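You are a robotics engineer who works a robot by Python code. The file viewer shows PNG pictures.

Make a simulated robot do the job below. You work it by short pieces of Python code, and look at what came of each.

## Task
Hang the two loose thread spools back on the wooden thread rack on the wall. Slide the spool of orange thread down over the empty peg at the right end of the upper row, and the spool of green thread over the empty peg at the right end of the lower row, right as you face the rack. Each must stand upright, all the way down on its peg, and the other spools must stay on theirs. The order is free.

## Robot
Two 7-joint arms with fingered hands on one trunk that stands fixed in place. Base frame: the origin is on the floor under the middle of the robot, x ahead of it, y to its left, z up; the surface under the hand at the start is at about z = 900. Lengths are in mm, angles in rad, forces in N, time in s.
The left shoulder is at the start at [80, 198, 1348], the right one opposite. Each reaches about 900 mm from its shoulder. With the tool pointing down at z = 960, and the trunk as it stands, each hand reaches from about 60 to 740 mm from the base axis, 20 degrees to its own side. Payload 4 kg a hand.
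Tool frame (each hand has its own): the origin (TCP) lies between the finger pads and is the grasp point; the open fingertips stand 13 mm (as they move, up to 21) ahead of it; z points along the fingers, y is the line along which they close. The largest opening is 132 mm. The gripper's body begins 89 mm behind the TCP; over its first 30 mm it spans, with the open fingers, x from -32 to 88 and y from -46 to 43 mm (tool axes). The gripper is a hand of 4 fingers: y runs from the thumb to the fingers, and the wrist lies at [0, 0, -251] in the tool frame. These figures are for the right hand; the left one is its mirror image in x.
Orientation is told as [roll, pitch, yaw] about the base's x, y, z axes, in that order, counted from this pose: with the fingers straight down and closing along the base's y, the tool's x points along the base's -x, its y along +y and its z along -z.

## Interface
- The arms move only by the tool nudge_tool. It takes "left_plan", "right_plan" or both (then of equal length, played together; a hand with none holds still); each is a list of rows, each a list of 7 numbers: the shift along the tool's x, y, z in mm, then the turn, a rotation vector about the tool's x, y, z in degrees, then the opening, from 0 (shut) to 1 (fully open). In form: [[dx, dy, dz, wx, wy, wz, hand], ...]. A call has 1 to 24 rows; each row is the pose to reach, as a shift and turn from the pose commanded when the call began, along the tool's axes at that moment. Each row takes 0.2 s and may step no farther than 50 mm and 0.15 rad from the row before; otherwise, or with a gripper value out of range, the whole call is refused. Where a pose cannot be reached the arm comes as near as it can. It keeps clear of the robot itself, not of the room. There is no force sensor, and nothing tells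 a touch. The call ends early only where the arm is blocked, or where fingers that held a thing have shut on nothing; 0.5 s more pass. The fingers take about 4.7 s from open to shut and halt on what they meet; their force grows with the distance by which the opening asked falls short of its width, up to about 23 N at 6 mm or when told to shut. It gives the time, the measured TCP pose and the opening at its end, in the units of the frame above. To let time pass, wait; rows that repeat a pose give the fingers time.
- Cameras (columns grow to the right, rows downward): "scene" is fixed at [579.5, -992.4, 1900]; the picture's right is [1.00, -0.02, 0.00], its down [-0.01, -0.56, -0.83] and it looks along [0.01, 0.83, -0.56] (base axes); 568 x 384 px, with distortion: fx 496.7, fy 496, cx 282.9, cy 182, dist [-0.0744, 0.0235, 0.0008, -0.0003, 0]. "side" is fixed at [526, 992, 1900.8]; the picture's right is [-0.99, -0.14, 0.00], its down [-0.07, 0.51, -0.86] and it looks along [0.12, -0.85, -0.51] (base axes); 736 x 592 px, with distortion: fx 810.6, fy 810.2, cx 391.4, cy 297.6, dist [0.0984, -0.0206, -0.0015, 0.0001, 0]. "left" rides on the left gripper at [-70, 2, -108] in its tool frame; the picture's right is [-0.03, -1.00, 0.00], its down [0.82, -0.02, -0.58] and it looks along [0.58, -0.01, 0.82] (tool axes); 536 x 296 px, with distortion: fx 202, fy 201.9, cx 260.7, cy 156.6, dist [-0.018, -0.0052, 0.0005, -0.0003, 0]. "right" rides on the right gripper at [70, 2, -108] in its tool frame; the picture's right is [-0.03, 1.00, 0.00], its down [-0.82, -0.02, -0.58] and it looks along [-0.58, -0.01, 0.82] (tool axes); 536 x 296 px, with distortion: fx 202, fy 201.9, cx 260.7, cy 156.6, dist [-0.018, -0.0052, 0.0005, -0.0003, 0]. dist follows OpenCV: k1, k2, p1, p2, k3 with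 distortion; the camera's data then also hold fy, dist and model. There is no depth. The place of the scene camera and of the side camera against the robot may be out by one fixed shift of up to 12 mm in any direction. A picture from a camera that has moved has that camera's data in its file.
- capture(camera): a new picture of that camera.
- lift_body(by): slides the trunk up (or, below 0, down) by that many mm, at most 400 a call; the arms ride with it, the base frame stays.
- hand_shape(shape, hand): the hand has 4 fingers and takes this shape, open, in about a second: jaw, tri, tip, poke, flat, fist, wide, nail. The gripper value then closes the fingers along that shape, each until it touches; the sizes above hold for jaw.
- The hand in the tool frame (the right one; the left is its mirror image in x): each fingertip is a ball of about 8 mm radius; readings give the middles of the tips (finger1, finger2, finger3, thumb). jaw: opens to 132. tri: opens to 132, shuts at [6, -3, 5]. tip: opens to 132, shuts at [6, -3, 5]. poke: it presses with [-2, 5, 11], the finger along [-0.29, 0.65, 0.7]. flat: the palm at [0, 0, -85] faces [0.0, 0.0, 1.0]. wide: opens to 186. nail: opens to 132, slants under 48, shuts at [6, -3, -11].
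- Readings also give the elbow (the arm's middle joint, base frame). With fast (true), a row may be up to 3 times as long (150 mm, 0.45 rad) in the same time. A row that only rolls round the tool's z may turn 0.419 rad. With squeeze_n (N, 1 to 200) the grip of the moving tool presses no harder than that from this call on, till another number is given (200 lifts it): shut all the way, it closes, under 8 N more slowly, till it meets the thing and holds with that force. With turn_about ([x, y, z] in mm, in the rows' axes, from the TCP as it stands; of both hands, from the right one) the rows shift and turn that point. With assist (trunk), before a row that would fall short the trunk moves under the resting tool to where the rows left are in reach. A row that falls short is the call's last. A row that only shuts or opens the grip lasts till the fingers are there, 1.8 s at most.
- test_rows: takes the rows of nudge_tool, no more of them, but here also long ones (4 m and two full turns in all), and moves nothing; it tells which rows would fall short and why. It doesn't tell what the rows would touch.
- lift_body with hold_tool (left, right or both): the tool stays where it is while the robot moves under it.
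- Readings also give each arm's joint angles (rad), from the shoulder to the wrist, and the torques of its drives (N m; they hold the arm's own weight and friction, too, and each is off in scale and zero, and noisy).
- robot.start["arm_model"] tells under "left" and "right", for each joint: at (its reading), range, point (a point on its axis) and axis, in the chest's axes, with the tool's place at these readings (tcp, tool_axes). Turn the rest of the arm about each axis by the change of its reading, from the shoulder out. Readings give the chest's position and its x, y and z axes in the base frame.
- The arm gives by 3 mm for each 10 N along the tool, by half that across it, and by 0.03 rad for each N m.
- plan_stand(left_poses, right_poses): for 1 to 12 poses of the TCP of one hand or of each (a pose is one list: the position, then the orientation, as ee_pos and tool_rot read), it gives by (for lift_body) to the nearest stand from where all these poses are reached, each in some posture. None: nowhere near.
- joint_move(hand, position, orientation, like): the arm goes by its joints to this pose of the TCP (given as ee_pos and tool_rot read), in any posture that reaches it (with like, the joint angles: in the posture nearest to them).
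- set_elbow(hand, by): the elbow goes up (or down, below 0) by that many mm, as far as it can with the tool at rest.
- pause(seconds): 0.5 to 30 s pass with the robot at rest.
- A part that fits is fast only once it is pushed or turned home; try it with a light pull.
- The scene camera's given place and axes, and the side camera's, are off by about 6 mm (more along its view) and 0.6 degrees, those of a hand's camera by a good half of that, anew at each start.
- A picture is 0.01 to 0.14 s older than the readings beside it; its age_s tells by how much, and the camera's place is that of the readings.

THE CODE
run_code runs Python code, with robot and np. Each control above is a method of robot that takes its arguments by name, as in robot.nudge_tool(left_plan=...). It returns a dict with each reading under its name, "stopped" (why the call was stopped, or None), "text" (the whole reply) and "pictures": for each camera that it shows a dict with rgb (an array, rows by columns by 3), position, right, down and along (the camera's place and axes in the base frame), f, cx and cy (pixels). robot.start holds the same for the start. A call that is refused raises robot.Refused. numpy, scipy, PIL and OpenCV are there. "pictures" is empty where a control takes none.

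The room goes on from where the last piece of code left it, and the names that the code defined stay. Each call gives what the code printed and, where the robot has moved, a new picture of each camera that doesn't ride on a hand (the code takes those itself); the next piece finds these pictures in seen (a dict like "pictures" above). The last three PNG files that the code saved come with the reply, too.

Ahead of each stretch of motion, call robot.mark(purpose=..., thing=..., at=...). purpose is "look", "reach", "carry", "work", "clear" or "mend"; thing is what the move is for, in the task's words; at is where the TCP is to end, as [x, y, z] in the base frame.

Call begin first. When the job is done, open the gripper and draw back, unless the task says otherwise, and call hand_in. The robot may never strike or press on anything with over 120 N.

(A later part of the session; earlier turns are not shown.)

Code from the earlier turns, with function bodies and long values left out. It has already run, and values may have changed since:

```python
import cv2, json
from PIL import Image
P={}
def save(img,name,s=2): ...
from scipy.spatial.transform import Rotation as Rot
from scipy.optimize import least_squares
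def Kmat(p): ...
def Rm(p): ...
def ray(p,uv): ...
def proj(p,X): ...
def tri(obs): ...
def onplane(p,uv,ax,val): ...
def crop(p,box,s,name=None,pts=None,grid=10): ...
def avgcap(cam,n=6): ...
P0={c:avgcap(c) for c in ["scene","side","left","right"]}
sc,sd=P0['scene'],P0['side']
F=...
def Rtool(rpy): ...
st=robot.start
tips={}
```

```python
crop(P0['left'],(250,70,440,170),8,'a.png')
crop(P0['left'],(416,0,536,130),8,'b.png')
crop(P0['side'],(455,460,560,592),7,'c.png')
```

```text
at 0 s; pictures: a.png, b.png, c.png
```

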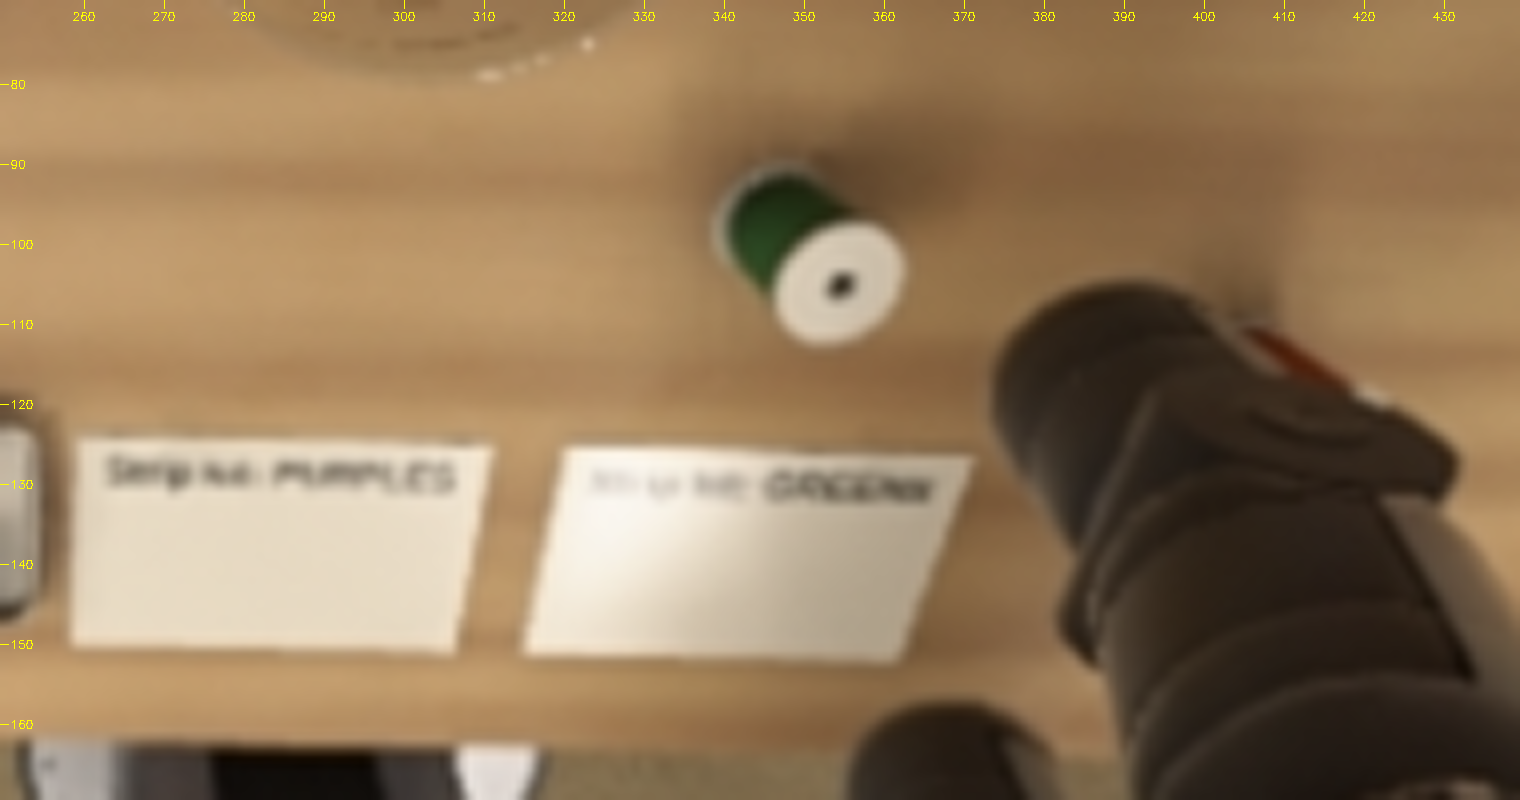

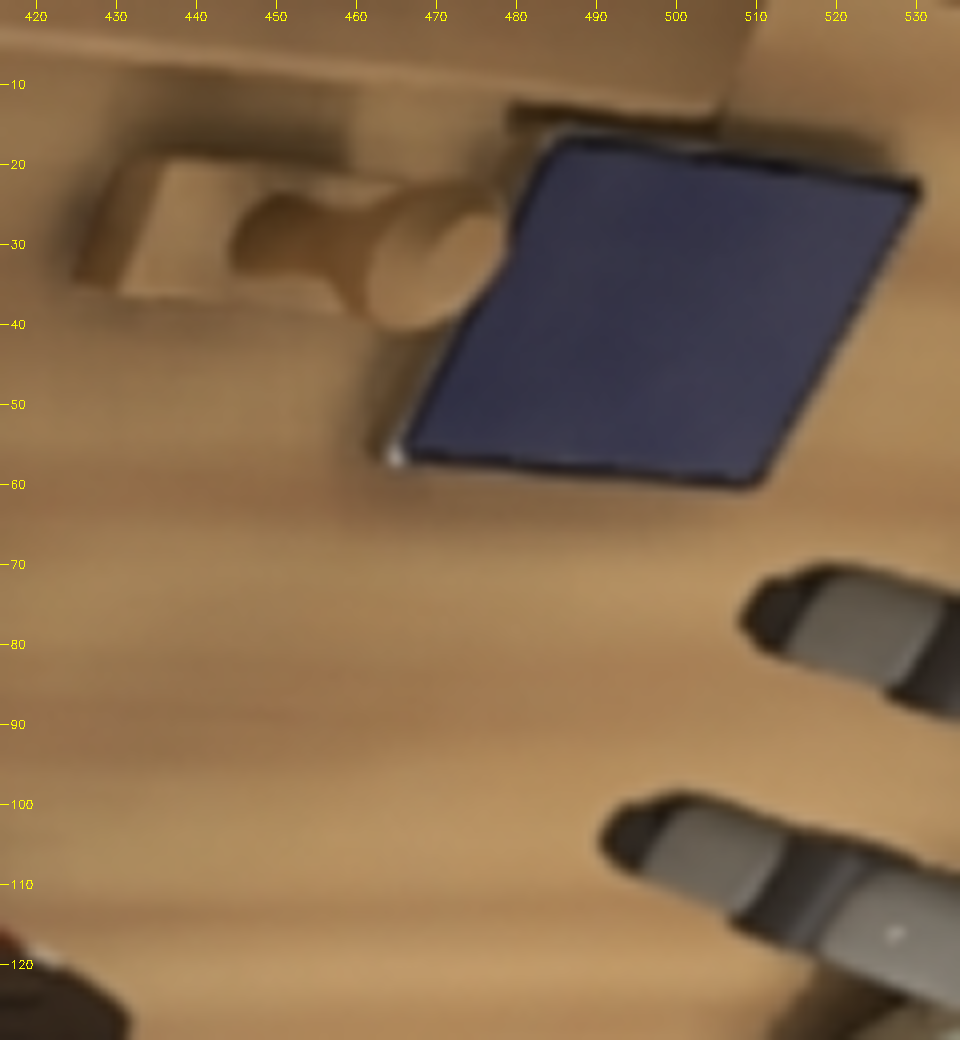

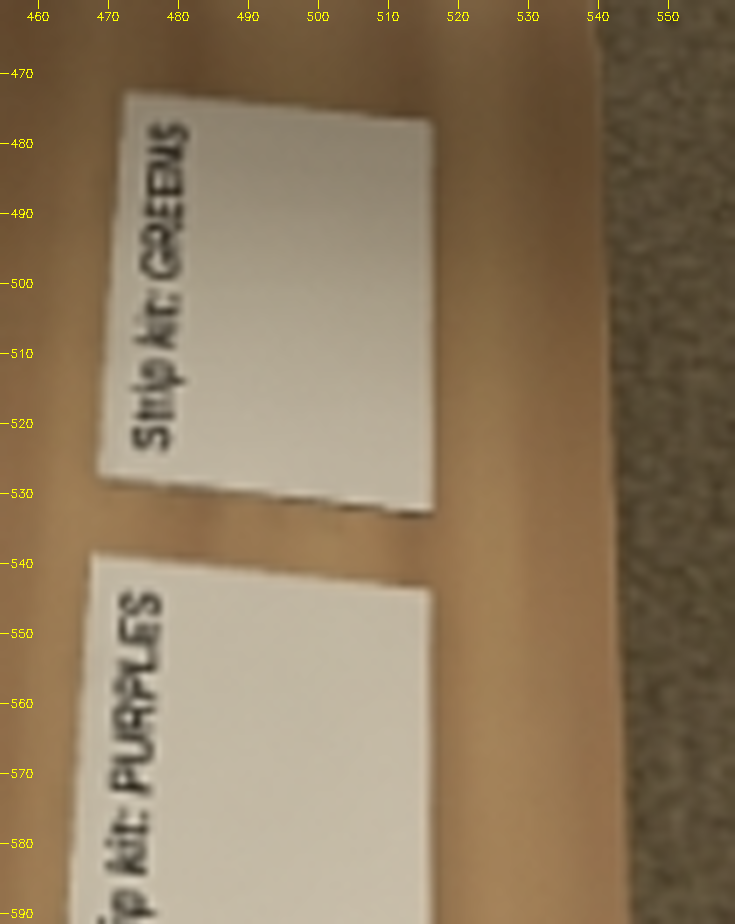

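```python
crop(P0['scene'],(220,225,350,384),7,'a.png')
crop(P0['scene'],(335,220,500,384),6,'b.png')
crop(P0['right'],(165,70,325,145),8,'c.png')
```

```text
at 0 s; pictures: a.png, b.png, c.png
```

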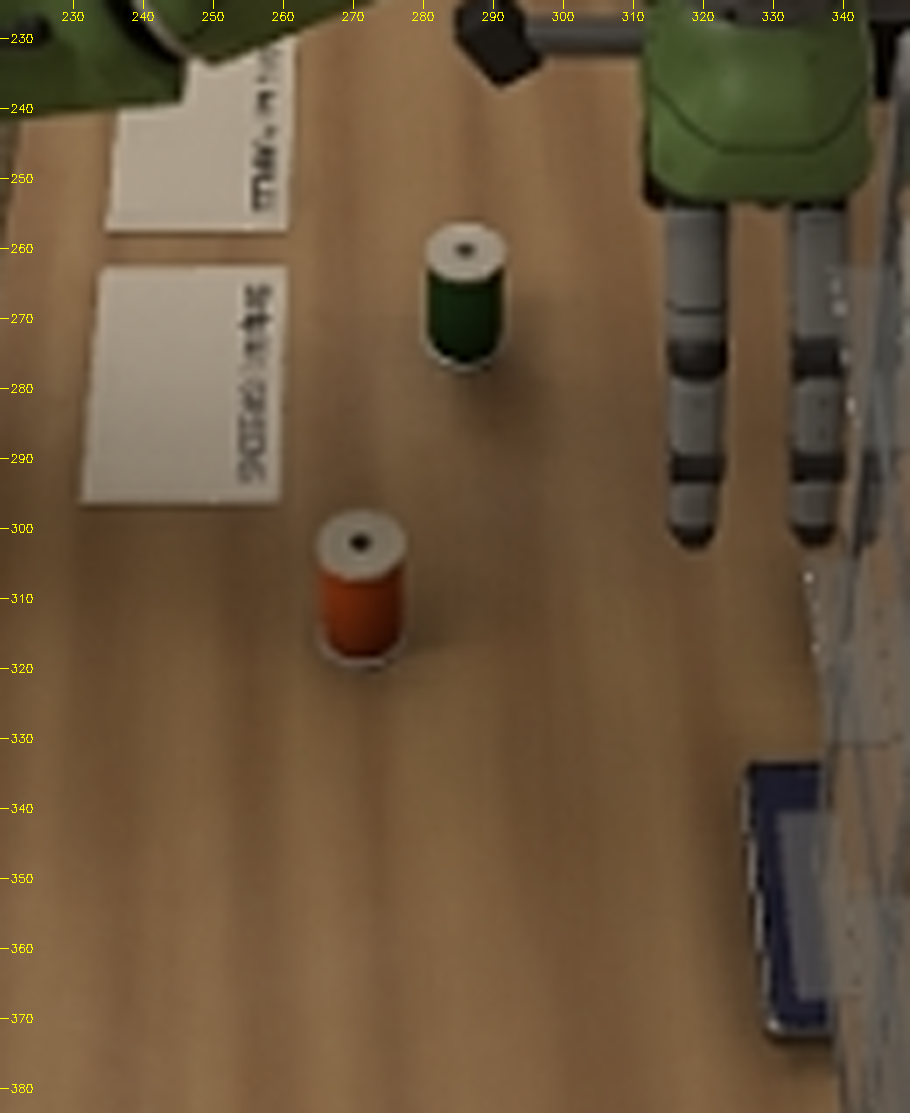

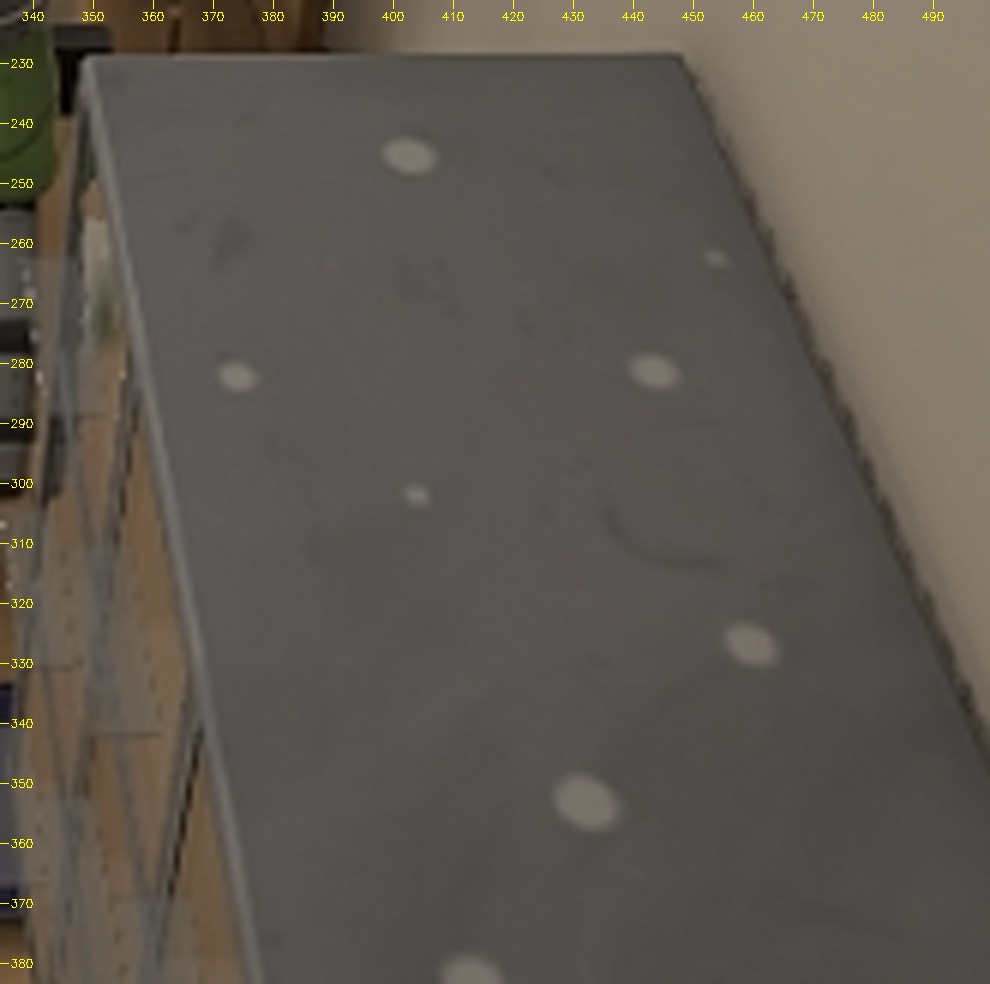

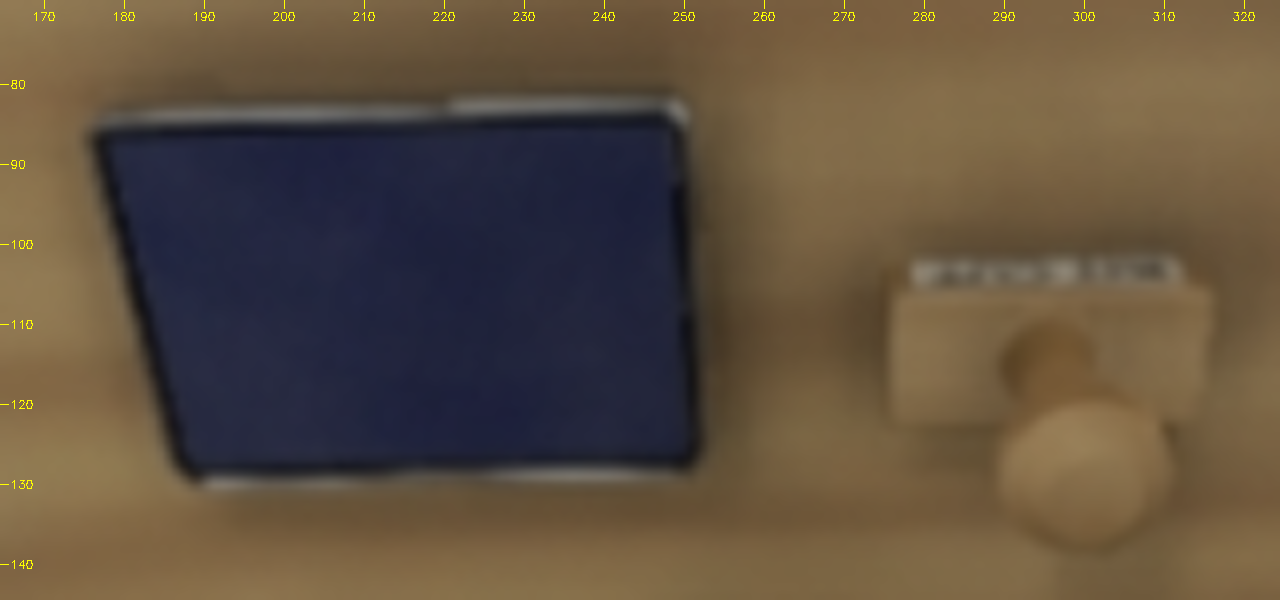

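```python
lf,rt=P0['left'],P0['right']
for c in P0: P0[c]['cam']=c
OBS=[]
def add(p,name,uv,s=0.35): OBS.append((p,name,np.array(uv,float),s))
for k,(a,b) in F.items():
    s=0.7 if k in('shelfU_fl','backtop_fl','pegUleft') else (0.4 if k.startswith('peg') else 0.25)
    add(sc,k,a,s);add(sd,k,b,s)
add(lf,'green',(354.6,105.1),.25); add(rt,'green',(456.8,-1.2),1.0)
for k,a,b,c in [('pG_fr',(259.4,296.4),(472.4,472.5),(371.3,126.6)),('pG_nr',(231.0,296.3),(516.2,476.9),(361.9,152.3)),
 ('pG_fl',(260.6,262.7),(468.4,527.6),(320.0,125.2)),('pG_nl',(234.2,262.7),(516.4,532.7),(314.8,151.3)),
 ('pP_fr',(260.7,257.5),(467.6,538.4),(311.3,125.3)),('pP_nr',(234.7,257.4),(516.1,543.8),(306.5,151.2))]:
    add(sc,k,a,.4);add(sd,k,b,.4);add(lf,k,c,.4)
for k,a,b in [('d1',(402.7,245.4),(367.1,124.1)),('d2',(374.0,282.1),(402.2,112.2)),('d3',(443.4,281.3),(352.1,110.1)),('d4',(403.9,302.0),(387.2,105.6)),('d5',(459.7,327.0),(359.6,97.6)),('d6',(432.2,353.2),(384.4,92.6)),('d7',(453.7,262.5),(335.5,115.8))]:
    add(sc,k,a,.3);add(sd,k,b,.3)
add(sc,'cab_c',(348.5,228.7),1);add(sd,'cab_c',(406,134.5),1)
add(rt,'ink_nl',(249.2,84.5),.7);add(lf,'ink_nl',(466.2,56.6),.7);add(sc,'ink_nl',(326.8,333.8),.7);add(sd,'ink_nl',(388.3,410.7),.7)
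add(rt,'ink_nr',(176.4,86.2),.7);add(lf,'ink_nr',(510.2,60.0),.7);add(sc,'ink_nr',(330.0,371.3),.7);add(sd,'ink_nr',(395.5,378.8),.7)
add(rt,'ink_fr',(187.6,128.8),.7);add(lf,'ink_fr',(530.4,22.7),.7)
add(rt,'ink_fl',(251.4,127.2),.7);add(lf,'ink_fl',(485.0,17.0),.7)
TIPOBS=[]  # pic, pos,R,tip(tool),uv,sigma
def addtip(p,st,h,i,uv,s=0.6): TIPOBS.append((p,np.array(st[h+'_ee_pos']),Rtool(st[h+'_tool_rot']),np.array(st[h+'_fingertips'][i]),np.array(uv,float),s))
addtip(sc,st,'right',3,(318.4,299.3));addtip(sc,st,'right',2,(335.8,299.0))
addtip(sc,st,'left',2,(310.1,147.2));addtip(sc,st,'left',3,(324.3,147.0))
addtip(sd,st,'left',0,(325.6,455.7));addtip(sd,st,'left',1,(356.2,458.5));addtip(sd,st,'left',2,(375.6,381.5));addtip(sd,st,'left',3,(349.0,379.6))
addtip(sd,st,'right',0,(398.7,362.6))
addtip(lf,st,'right',0,(495.8,104.5),1);addtip(lf,st,'right',1,(513.8,77),1)
CAMS=['scene','side','left','right']
CORR={c:np.zeros(6) for c in CAMS}
def cor(p,c=None):
    c=CORR[p['cam']] if c is None else c
    R=Rm(p); R2=R@Rot.from_rotvec(c[3:]).as_matrix()
    q=dict(p); q['position']=np.array(p['position'])+R@c[:3]; q['right'],q['down'],q['along']=R2.T; return q
def fproj(p,c,X):
    if 'R_' not in p: p['R_']=Rm(p)
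    x=Rot.from_rotvec(c[3:]).as_matrix().T@(p['R_'].T@(X-p['position'])-c[:3])
    a,b=x[0]/x[2],x[1]/x[2];r2=a*a+b*b;k1,k2,p1,p2,k3=p['dist'];g=1+k1*r2+k2*r2*r2
    return np.array([p['f']*(a*g+2*p1*a*b+p2*(r2+2*a*a))+p['cx'],p['fy']*(b*g+p1*(r2+2*b*b)+2*p2*a*b)+p['cy']])
EXTRA=[]
def BA(verbose=True):
    global PT,TOFF
    names=sorted({o[1] for o in OBS})
    names=[n for n in names if sum(o[1]==n for o in OBS)>1]
    X0=[tri([(cor(o[0]),o[2]) for o in OBS if o[1]==n])[0] for n in names]
    obs=[o for o in OBS if o[1] in names]
    def unpack(v): return {c:v[6*i:6*i+6] for i,c in enumerate(CAMS)},v[24:26],v[26:29],{n:v[29+3*i:32+3*i] for i,n in enumerate(names)}
    def res(v):
        C,to,sh,X=unpack(v);r=[]
        for p,n,uv,s in obs: r+=list((fproj(p,C[p['cam']],X[n])-uv)/s)
        for p,pos,R,t,uv,s in TIPOBS: r+=list((fproj(p,C[p['cam']],pos+R@(t+[0,np.sign(t[1])*to[0],to[1]]))-uv)/s)
        for c in CAMS:
            if c in('scene','side'):
                r+=list((C[c][:3]-Rm(P0[c]).T@sh)/[4,4,7])+list(C[c][3:]/0.008)
            else: r+=list(C[c][:3]/[2,2,4])+list(C[c][3:]/0.004)
        r+=list(to/2)+list(sh/6)
        for grp in [['pG_fr','pG_nr','pG_fl','pG_nl','pP_fr','pP_nr'],['d1','d2','d3','d4','d5','d6','d7'],['yellow','red','pink','brown','teal'],['green','orange'],['pegU','pegUleft']]:
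            z=np.array([X[n][2] for n in grp if n in X]); r+=list((z-z.mean())/0.2)
        for f in EXTRA: r+=list(f(X,C))
        return np.array(r)
    v0=np.concatenate([CORR[c] for c in CAMS]+[np.zeros(5)]+X0)
    s=least_squares(res,v0,x_scale='jac',loss='soft_l1',f_scale=2)
    C,TOFF,sh,PT=unpack(s.x); CORR.update(C)
    cov=np.linalg.inv(s.jac.T@s.jac); _,_,_,SD=unpack(np.sqrt(np.diag(cov)))
    if verbose:
        np.set_printoptions(precision=2,suppress=True,linewidth=150)
        for c in CAMS: print(c,C[c][:3],np.degrees(C[c][3:]))
        print('tipoff',TOFF,'shift',sh,'cost',s.cost,len(s.fun)-len(v0))
        for n in names: print(n,PT[n],SD[n])
        for i,o in enumerate(obs):
            e=s.fun[2*i:2*i+2]
            if np.abs(e).max()>2: print('  res',o[0]['cam'],o[1],e*o[3])
        print('tips',s.fun[2*len(obs):2*len(obs)+2*len(TIPOBS)])
BA()
```

```text
scene [-3.71  4.07 -0.64] [-0.39 -0.11 -0.34]
side [ 6.   -2.65  3.47] [-0.12 -0.1   0.23]
left [3.29 1.64 3.59] [-0.12  0.12  0.14]
right [-2.89 -0.26  3.82] [-0.06 -0.14 -0.18]
tipoff [ 1.63 -0.74] shift [-3.77 -3.55 -0.65] cost 12.580360585700806 97
backtop_fl [ 834.29  376.98 1360.25] [1.4  2.13 2.31]
brown [ 791.25  218.61 1293.98] [0.68 1.1  1.72]
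cab_c [ 687.22 -400.26 1400.23] [1.62 2.74 2.32]
d1 [ 763.92 -441.75 1401.7 ] [1.24 1.78 1.9 ]
d2 [ 708.44 -516.34 1401.72] [1.31 1.84 1.9 ]
d3 [ 805.15 -516.52 1401.71] [1.37 1.83 1.91]
d4 [ 742.28 -552.76 1401.69] [1.37 1.87 1.91]
d5 [ 804.14 -595.49 1401.69] [1.48 1.89 1.92]
d6 [ 759.44 -633.47 1401.72] [1.49 1.93 1.91]
d7 [ 830.45 -479.73 1401.71] [1.34 1.8  1.91]
green [600.92   0.24 955.22] [0.74 0.89 1.86]
ink_fl [ 764.65 -217.88  914.6 ] [1.36 1.67 2.95]
ink_fr [ 765.87 -322.82  912.64] [1.54 2.46 3.43]
ink_nl [ 696.04 -217.49  916.28] [0.97 1.29 2.29]
ink_nr [ 695.83 -321.89  914.6 ] [1.03 1.52 2.3 ]
orange [ 560.84 -149.12  955.18] [0.81 1.04 1.87]
pG_fl [529.17  44.48 904.73] [1.01 1.16 2.01]
pG_fr [528.88 -83.04 904.69] [0.98 1.15 2.01]
pG_nl [452.98  44.2  904.75] [1.16 1.22 2.01]
pG_nr [453.25 -82.84 904.71] [1.12 1.21 2.01]
pP_fr [529.03  66.47 904.72] [1.02 1.16 2.01]
pP_nr [453.24  66.72 904.73] [1.17 1.23 2.01]
pegL [ 791.3   -39.43 1122.88] [0.78 1.17 1.83]
pegU [ 791.04  -40.17 1271.78] [0.77 1.31 1.77]
pegUleft [ 791.47  347.54 1271.8 ] [1.05 1.6  1.79]
pink [ 791.41  153.6  1293.97] [0.66 1.08 1.71]
purple [ 790.69   24.41 1144.87] [0.63 0.92 1.73]
shelfU_fl [ 762.13  378.05 1240.74] [1.12 1.97 2.38]
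teal [ 791.47  283.3  1293.99] [0.71 1.13 1.72]
yellow [ 791.06   23.97 1294.  ] [0.65 1.1  1.71]
tips [ 0.19  0.04 -0.36  0.48 -0.1   0.48 -0.22  0.2   0.72 -0.21 -0.22 -0.28  0.59  0.32 -0.22 -0.23 -0.29  0.72  0.61 -0.53  0.44  0.26]
at 0 s; pictures: none, as the robot has not moved
```

```python
def circ(c,r,n=24,ax=None):
    a=np.linspace(0,2*np.pi,n,endpoint=False); return np.array(c)+np.c_[r*np.cos(a),r*np.sin(a),0*a]
def spoolpts(top,H=53,R=16,r=3.5): 
    top=np.array(top); return np.vstack([circ(top,R),circ(top-[0,0,H],R),circ(top,r,8)])
def around(p,X,w,h,s,pts=None,grid=10):
    q=cor(p);u,v=proj(q,X)[0];x0=int(max(0,min(u-w/2,p['rgb'].shape[1]-w)));y0=int(max(0,min(v-h/2,p['rgb'].shape[0]-h)))
    return crop(p,(x0,y0,x0+w,y0+h),s,pts=None if pts is None else proj(q,pts),grid=grid)
ims=[around(sd,PT[k]-[0,0,26],36,60,12,spoolpts(PT[k])) for k in ['teal','green','orange']]
ims.append(around(sd,PT['pegUleft']-[0,0,15],36,60,12,np.vstack([circ(PT['pegUleft'],2.5,8),circ(PT['pegUleft']-[0,0,31],2.5,8)])))
Image.fromarray(np.hstack(ims)).save('a.png')
ims=[around(p,PT[k]-[0,0,26],32,32,14,spoolpts(PT[k])) for p,k in [(sc,'yellow'),(sc,'green'),(sc,'orange'),(lf,'green')]]
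Image.fromarray(np.hstack(ims)).save('b.png')
L=np.array(st['left_ee_pos'])
for n,uv in [('box top',(298.7,85.5)),('box bot',(298.7,97.8)),('cam out',(352.3,89.3)),('cam bot',(346.5,96)),('cam top',(347.5,83.5)),('cable',(345,81.5)),('wrist l',(306.5,75)),('wrist r',(329.5,75)),('palm l',(304.5,90)),('palm r',(330.7,90))]:
    print(n,onplane(cor(sc),uv,1,L[1])-L)
for n,uv in [('box bot',(390,350.5)),('cam out',(274,327)),('cam bot',(286,341.5))]:
    print(n,onplane(cor(sd),uv,1,L[1])-L)
print('table edge',onplane(cor(lf),(300,162.5),2,904),'jug',[onplane(cor(lf),uv,2,904) for uv in [(268,30),(320,25),(292,53)]])
print('stamp',tri([(cor(lf),(470.5,32)),(cor(rt),(300.3,129))]),'bowl',onplane(cor(lf),(512,140),2,904))
print('jug rim',[onplane(cor(lf),uv,2,1060) for uv in [(255,35),(305,79),(355,15),(376,33)]],[onplane(cor(sd),uv,2,1060) for uv in [(324,527),(330,462),(342,454)]])
crop(sd,(260,150,736,480),3,'c.png',grid=20)
```

```text
box top [-48.35  -0.   136.2 ]
box bot [-47.63  -0.   101.57]
cam out [ 91.09   0.   125.74]
cam bot [ 77.36  -0.   106.75]
cam top [ 77.38  -0.   141.88]
cable [ 70.52  -0.   147.39]
wrist l [-29.08  -0.   165.01]
wrist r [ 29.61  -0.   165.08]
palm l [-33.05  -0.   123.64]
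palm r [ 34.98  -0.   123.66]
box bot [-49.04   0.   101.73]
cam out [ 91.4    0.   123.45]
cam bot [ 78.12  -0.   103.59]
table edge [413.88  78.43 904.  ] jug [array([724.76, 181.17, 904.  ]), array([735.64,  84.45, 904.  ]), array([686.57, 131.56, 904.  ])]
stamp (array([ 739.61, -150.25,  971.88]), [0.6, 0.6]) bowl [ 502.09 -486.28  904.  ]
jug rim [array([ 727.35,  202.49, 1060.  ]), array([ 676.09,  132.64, 1060.  ]), array([ 751.81,   83.78, 1060.  ]), array([ 734.32,   52.22, 1060.  ])] [array([ 722.68,  215.87, 1060.  ]), array([ 740.36,   89.63, 1060.  ]), array([ 725.81,   70.08, 1060.  ])]
at 0 s; pictures: a.png, b.png, c.png
```

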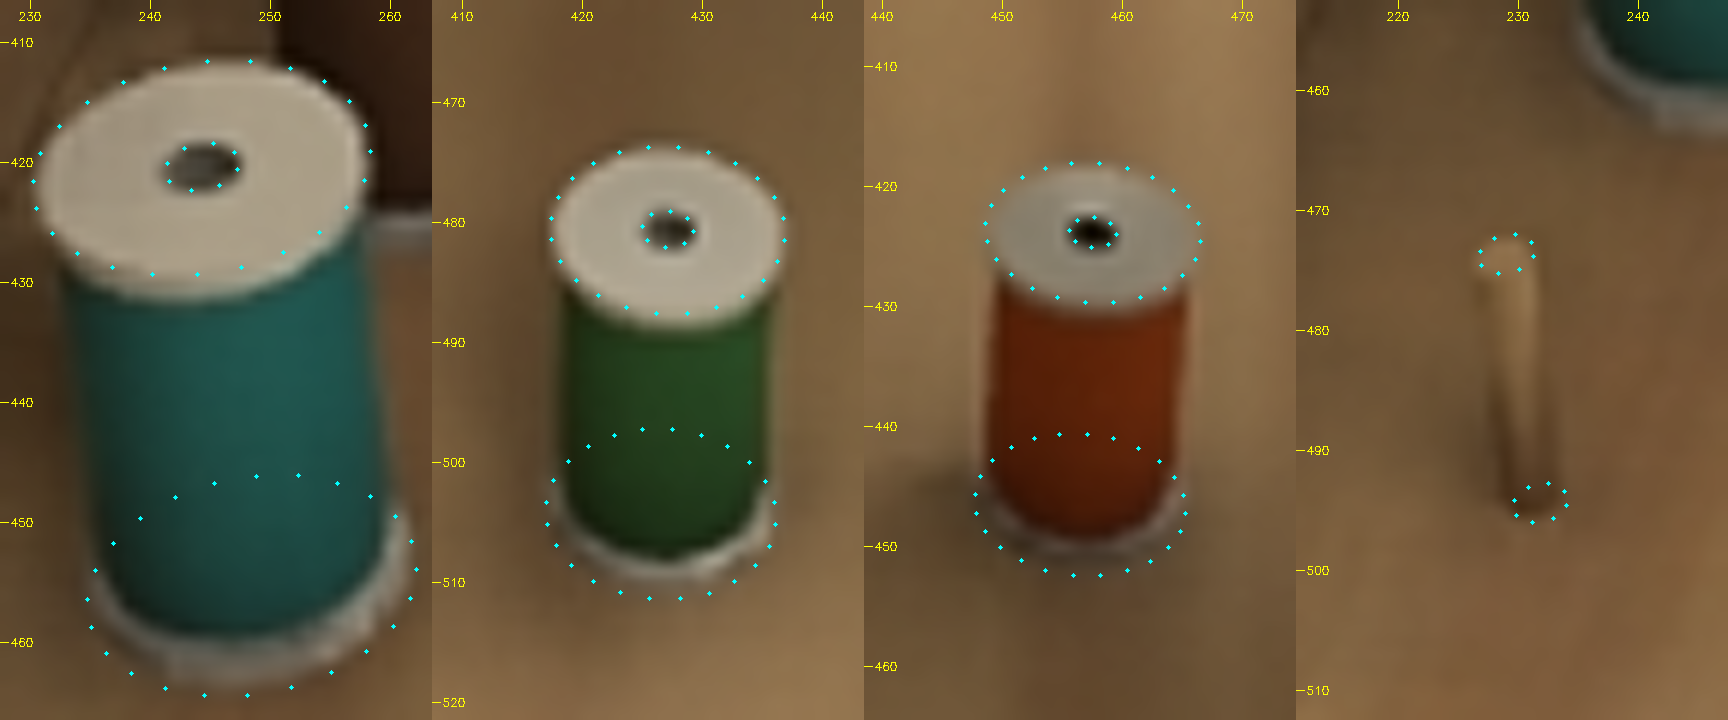

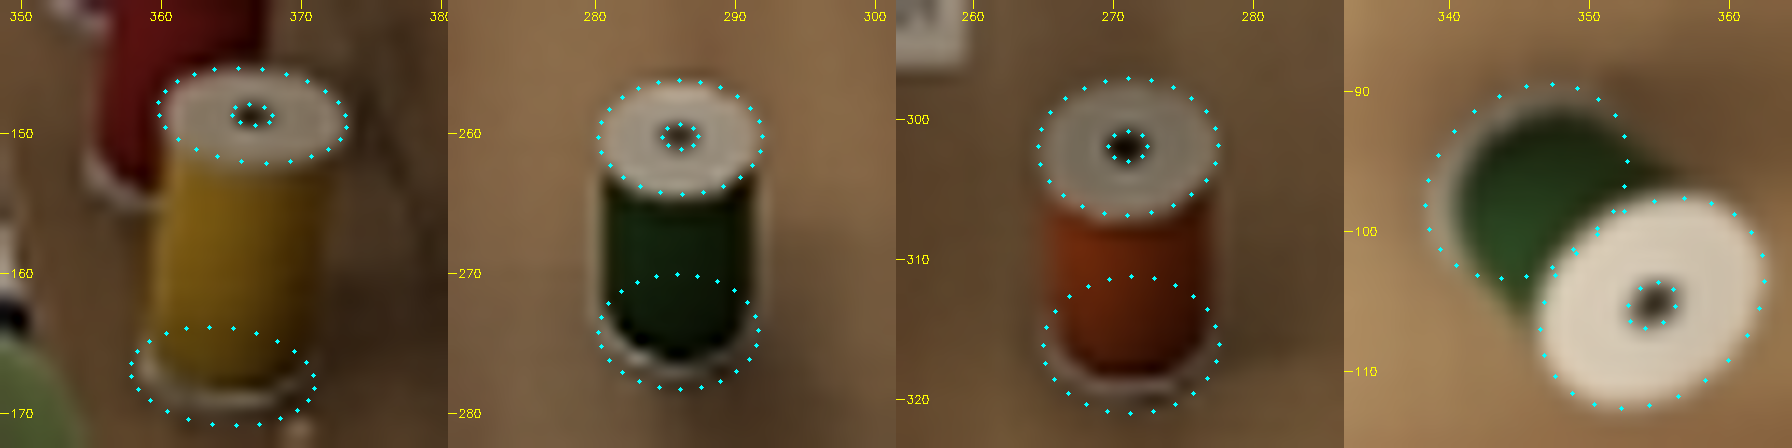

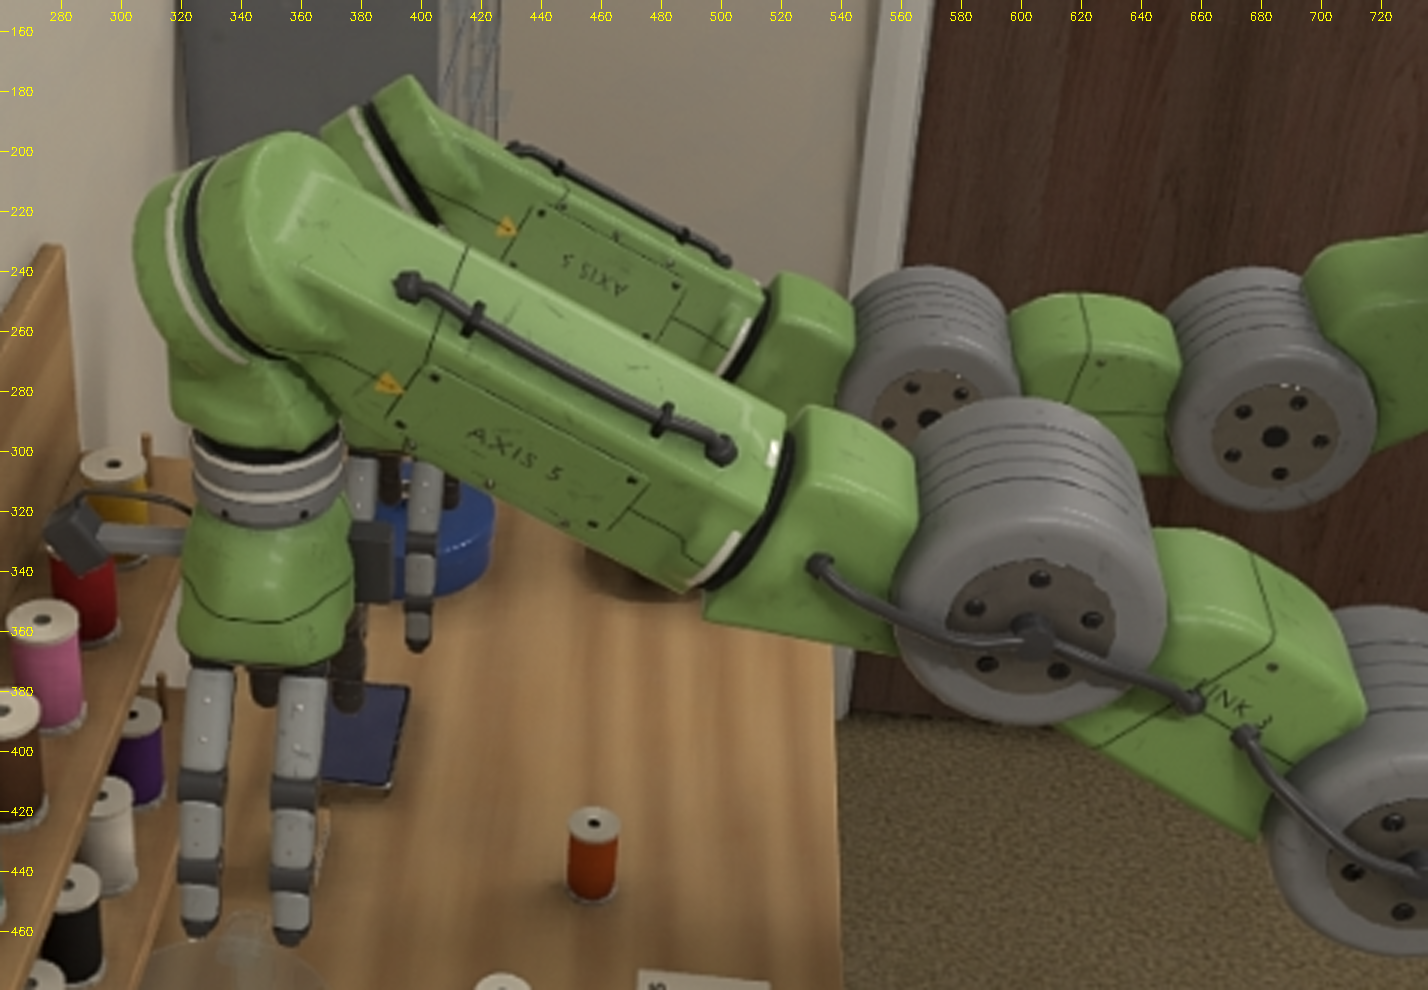

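```python
from scipy.spatial.transform import Slerp
AM=st['arm_model']['right']; CH=(np.array(st['chest position']),np.array(st['chest axes']).T)
def fk(q,ch=None):
    ch=ch or CH
    R=np.eye(3);t=np.zeros(3);pts=[]
    for i in range(7):
        a=np.array(AM['axis'][i]);a/=np.linalg.norm(a);p=np.array(AM['point'][i])
        pts.append(R@p+t)
        Ri=Rot.from_rotvec(a*(q[i]-AM['at'][i])).as_matrix()
        t=t+R@(p-Ri@p);R=R@Ri
    return ch[0]+ch[1]@(R@AM['tcp']+t),ch[1]@R@np.array(AM['tool_axes']).T,ch[0]+np.array(pts)@ch[1].T
LIM=np.array(AM['range'])
def ik(p,R,q0):
    def f(q):
        a,b,_=fk(q);return np.r_[a-p,300*Rot.from_matrix(b@R.T).as_rotvec(),3*(q-q0)]
    s=least_squares(f,np.clip(q0,LIM[:,0]+.021,LIM[:,1]-.021),bounds=(LIM[:,0]+.02,LIM[:,1]-.02));return s.x,np.linalg.norm(s.fun[:6])
def Rside(yaw,tilt=15):
    y,t=np.radians([yaw,tilt]);z=np.array([np.cos(y)*np.cos(t),np.sin(y)*np.cos(t),-np.sin(t)]);x=np.array([np.cos(y)*np.sin(t),np.sin(y)*np.sin(t),np.cos(t)])
    return np.c_[x,np.cross(z,x),z]
CMD=[np.array(st['right_ee_pos']),Rtool(st['right_tool_rot']),1.0]
def torows(poses):
    p0,R0,_=CMD
    return [[float(v) for v in np.r_[R0.T@(p-p0),np.degrees(Rot.from_matrix(R0.T@R).as_rotvec()),g]] for p,R,g in poses]
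def ease(n,a=0.25,b=None):
    b=a if b is None else b
    t=(np.arange(n)+.5)/n;v=np.minimum(1,np.minimum(t/a if a else 1,(1-t)/b if b else 1));return np.cumsum(v)/v.sum()
def bez(ps,s):
    ps=[np.array(p,float) for p in ps]
    while len(ps)>1: ps=[a*(1-s)+b*s for a,b in zip(ps[:-1],ps[1:])]
    return ps[0]
def path(ctrl,R1,g,n,a=0.25,b=None,start=None,rfrac=(0,1)):
    p0,R0,_=start or CMD
    u=np.linspace(0,1,200);c=np.array([bez([p0]+list(ctrl),s) for s in u]);L=np.r_[0,np.cumsum(np.linalg.norm(np.diff(c,axis=0),axis=1))]+1e-9*u
    sl=Slerp([0,1],Rot.from_matrix([R0,R1]))
    return [(bez([p0]+list(ctrl),np.interp(s*L[-1],L,u)),sl(np.clip((s-rfrac[0])/(rfrac[1]-rfrac[0]),0,1)).as_matrix(),g) for s in ease(n,a,b)]
def sim(poses,q,every=2):
    for i,(p,R,g) in enumerate(poses):
        q,e=ik(p,R,np.array(q))
        if i%every==every-1 or i==len(poses)-1: print(i,p.round(),q,round(e,1),'elb',fk(q)[2][3].round(),'wr',fk(q)[2][5].round())
    return q
Ro=Rside(-15); fo=np.array([np.cos(np.radians(-15)),np.sin(np.radians(-15)),0])
go=np.r_[PT['orange'][:2],936.]
pre=go-fo*50+[0,0,25]
A=path([[520,-160,1090],pre-fo*20+[0,0,50],pre],Ro,0.5,24,0.12)
q=sim(A,st['right_joint angles'])
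B=path([go],Ro,.5,5,start=A[-1]);q=sim(B,q)
C=path([go+[0,0,150],[620,-45,1330],[740,-40,1320]],Rside(0),0,18,start=B[-1]);q=sim(C,q)
D=path([[791,-40,1310],[791,-40,1275]],Rside(0),0,6,start=C[-1]);q=sim(D,q)
print(robot.test_rows(right_plan=torows(A))['text'])
print(robot.test_rows(right_plan=torows(A[2::3]+B[-1:]+C[2::3]+D[2::3]))['text'])
```

```text
1 [ 673. -195. 1103.] [-0.03  0.92  0.44  0.68  1.82  2.82  0.23] 0.0 elb [ 387. -189. 1247.] wr [ 674. -180. 1354.]
3 [ 650. -189. 1100.] [-0.11  0.74  0.73  0.57  1.65  2.81  0.04] 0.0 elb [ 363. -167. 1240.] wr [ 650. -135. 1345.]
5 [ 626. -183. 1095.] [-0.2   0.53  0.95  0.55  1.52  2.75 -0.12] 0.0 elb [ 332. -147. 1224.] wr [ 615.  -90. 1328.]
7 [ 603. -177. 1089.] [-0.29  0.32  1.11  0.61  1.43  2.65 -0.25] 0.0 elb [ 296. -133. 1199.] wr [ 572.  -50. 1304.]
9 [ 580. -170. 1081.] [-0.39  0.1   1.2   0.74  1.39  2.51 -0.34] 0.0 elb [ 255. -127. 1169.] wr [ 523.  -18. 1273.]
11 [ 559. -163. 1070.] [-0.48 -0.12  1.24  0.89  1.38  2.35 -0.4 ] 0.0 elb [ 212. -130. 1140.] wr [ 471.    3. 1237.]
13 [ 539. -155. 1056.] [-0.56 -0.33  1.24  1.04  1.4   2.16 -0.43] 0.0 elb [ 167. -144. 1114.] wr [ 417.   14. 1197.]
15 [ 523. -148. 1038.] [-0.63 -0.51  1.21  1.18  1.44  1.95 -0.43] 0.0 elb [ 124. -166. 1095.] wr [ 368.   12. 1154.]
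17 [ 512. -141. 1017.] [-0.68 -0.67  1.16  1.28  1.48  1.71 -0.43] 0.0 elb [  87. -193. 1084.] wr [ 326.   -1. 1111.]
19 [ 507. -137.  993.] [-0.67 -0.78  1.1   1.34  1.53  1.43 -0.41] 0.0 elb [  56. -218. 1079.] wr [ 295.  -26. 1070.]
21 [ 510. -136.  969.] [-0.61 -0.86  1.04  1.37  1.59  1.11 -0.42] 0.0 elb [  30. -233. 1079.] wr [ 280.  -59. 1037.]
23 [ 513. -136.  961.] [-0.56 -0.88  1.03  1.37  1.61  0.98 -0.42] 0.0 elb [  22. -235. 1079.] wr [ 278.  -73. 1026.]
1 [ 530. -141.  952.] [-0.51 -0.82  1.01  1.31  1.63  0.91 -0.41] 0.0 elb [  32. -225. 1074.] wr [ 296.  -78. 1017.]
3 [ 556. -148.  939.] [-0.44 -0.72  0.97  1.23  1.65  0.83 -0.39] 0.0 elb [  49. -213. 1067.] wr [ 321.  -85. 1004.]
4 [ 561. -149.  936.] [-0.43 -0.7   0.96  1.22  1.66  0.81 -0.38] 0.0 elb [  53. -211. 1066.] wr [ 326.  -86. 1001.]
1 [ 561. -149.  952.] [-0.42 -0.74  1.01  1.24  1.7   0.81 -0.44] 0.0 elb [  50. -212. 1071.] wr [ 326.  -88. 1017.]
3 [ 564. -144.  998.] [-0.41 -0.83  1.15  1.3   1.83  0.82 -0.61] 0.0 elb [  47. -213. 1085.] wr [ 327.  -90. 1063.]
5 [ 573. -132. 1066.] [-0.41 -0.9   1.33  1.34  1.99  0.88 -0.86] 0.0 elb [  54. -210. 1105.] wr [ 334.  -86. 1131.]
7 [ 587. -114. 1132.] [-0.42 -0.89  1.49  1.33  2.1   0.98 -1.08] 0.0 elb [  75. -200. 1123.] wr [ 347.  -78. 1197.]
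9 [ 608.  -94. 1195.] [-0.43 -0.79  1.64  1.23  2.18  1.09 -1.27] 0.0 elb [ 109. -185. 1144.] wr [ 367.  -67. 1261.]
11 [ 638.  -72. 1255.] [-0.43 -0.52  1.64  1.11  2.24  1.22 -1.45] 0.0 elb [ 157. -163. 1160.] wr [ 396.  -54. 1320.]
13 [ 682.  -51. 1304.] [-0.41 -0.19  1.61  0.88  2.3   1.26 -1.55] 0.0 elb [ 209. -142. 1192.] wr [ 440.  -42. 1369.]
15 [ 725.  -41. 1320.] [-0.38  0.05  1.51  0.73  2.37  1.22 -1.57] 0.0 elb [ 245. -133. 1213.] wr [ 482.  -39. 1385.]
17 [ 740.  -40. 1320.] [-0.36  0.12  1.46  0.68  2.4   1.19 -1.57] 0.0 elb [ 256. -131. 1218.] wr [ 497.  -40. 1385.]
1 [ 760.  -40. 1314.] [-0.35  0.2   1.39  0.64  2.42  1.14 -1.55] 0.0 elb [ 270. -130. 1222.] wr [ 518.  -40. 1379.]
3 [ 786.  -40. 1295.] [-0.33  0.28  1.29  0.59  2.45  1.06 -1.51] 0.0 elb [ 284. -129. 1221.] wr [ 543.  -40. 1360.]
5 [ 791.  -40. 1275.] [-0.33  0.27  1.26  0.59  2.45  1.01 -1.47] 0.0 elb [ 283. -129. 1213.] wr [ 548.  -40. 1340.]
every row is in reach
right fingertips at the last pose, as now bent (base frame): [[500.0, -210.0, 978.0], [491.0, -208.0, 943.0], [530.0, -65.0, 943.0], [539.0, -68.0, 978.0]]
every row is in reach
right fingertips at the last pose, as now bent (base frame): [[798.0, -115.0, 1292.0], [789.0, -115.0, 1257.0], [789.0, 33.0, 1257.0], [798.0, 33.0, 1292.0]]
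at 0 s; pictures: scene, side
```

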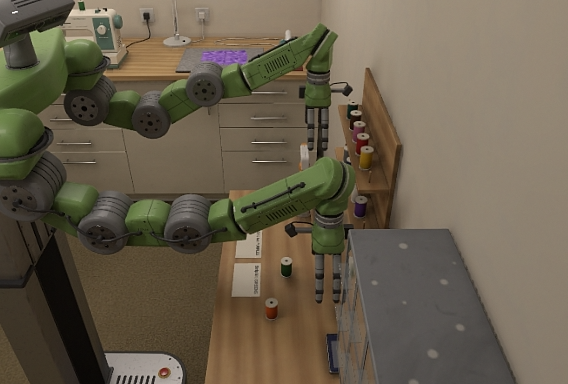

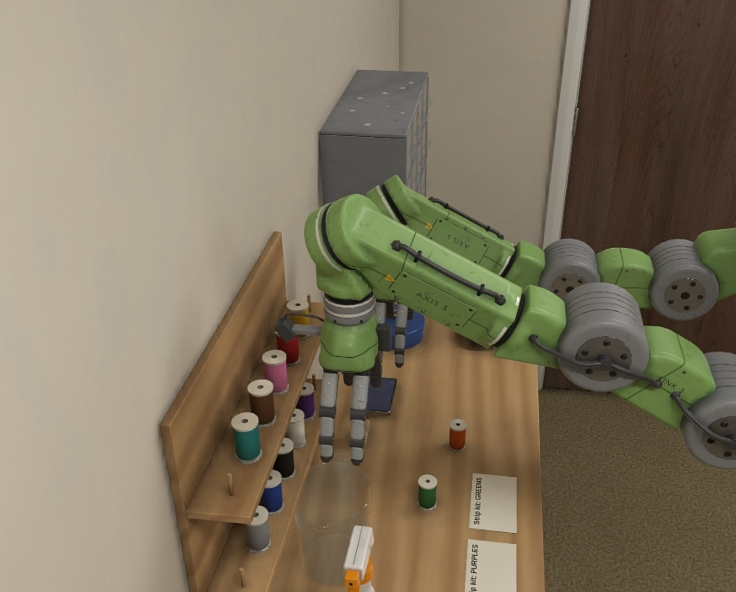

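```python
LOG=[]
def run(poses,**kw):
    global last
    r=robot.nudge_tool(right_plan=torows(poses),**kw); last=r; LOG.append(r)
    CMD[:]=[np.array(poses[-1][0]),poses[-1][1],poses[-1][2]]
    print('stopped',r['stopped'],'t',r['time_s'])
    if r['stopped']: print(r['text'])
    for k in ['right_ee_pos','right_tool_rot','right_finger_gap','right_fingertips','right_joint angles','right_joint torques','chest position','left_ee_pos']: print(k,r[k])
    print('pos err',np.array(r['right_ee_pos'])-CMD[0],'rot err deg',np.degrees(Rot.from_matrix(Rtool(r['right_tool_rot'])@CMD[1].T).as_rotvec()))
    return r
def snap(cams=('scene','side','right'),n=4):
    S={}
    for c in cams: S[c]=avgcap(c,n); S[c]['cam']=c
    S['r']=last
    return S
def tipsW(r): return np.array(r['right_ee_pos'])+np.array(r['right_fingertips'])@Rtool(r['right_tool_rot']).T
A=path([[520,-160,1090],pre-fo*20+[0,0,50],pre],Ro,0.45,24,0.12)
A=[(p,R,max(0.45,1-0.55*(i+1)/16)) for i,(p,R,g) in enumerate(A)]
robot.mark(purpose="reach",thing="spool of orange thread",at=[float(v) for v in go])
run(A)
P1=snap(('scene','side','right','left'))
crop(P1['right'],(0,0,536,296),3,'a.png',pts=proj(cor(P1['right']),spoolpts(PT['orange'],51,15.6)),grid=20)
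crop(P1['scene'],(150,250,300,360),8,'b.png',pts=proj(cor(P1['scene']),tipsW(last)))
crop(P1['side'],(430,340,640,480),6,'c.png',pts=proj(cor(P1['side']),tipsW(last)))
```

```text
stopped None t 6.0
right_ee_pos [510.4, -136.7, 961.3]
right_tool_rot [-0.018, 1.311, 2.858]
right_finger_gap 59.3
right_fingertips [[17.7, 38.2, 6.0], [-17.8, 38.6, 4.7], [-18.5, -38.4, 5.0], [17.6, -38.5, 5.0]]
right_joint angles [-0.569, -0.922, 1.084, 1.333, 1.587, 0.983, -0.386]
right_joint torques [0.24, 2.11, 8.5, 7.11, -0.9, -0.26, 0.01]
chest position [3.3, -0.8, 1346.7]
left_ee_pos [681.6, 197.2, 1244.9]
pos err [-2.14 -0.52  0.3 ] rot err deg [ 0.23 -0.18 -0.25]
at 6 s; pictures: scene, side, a.png, b.png, c.png
```

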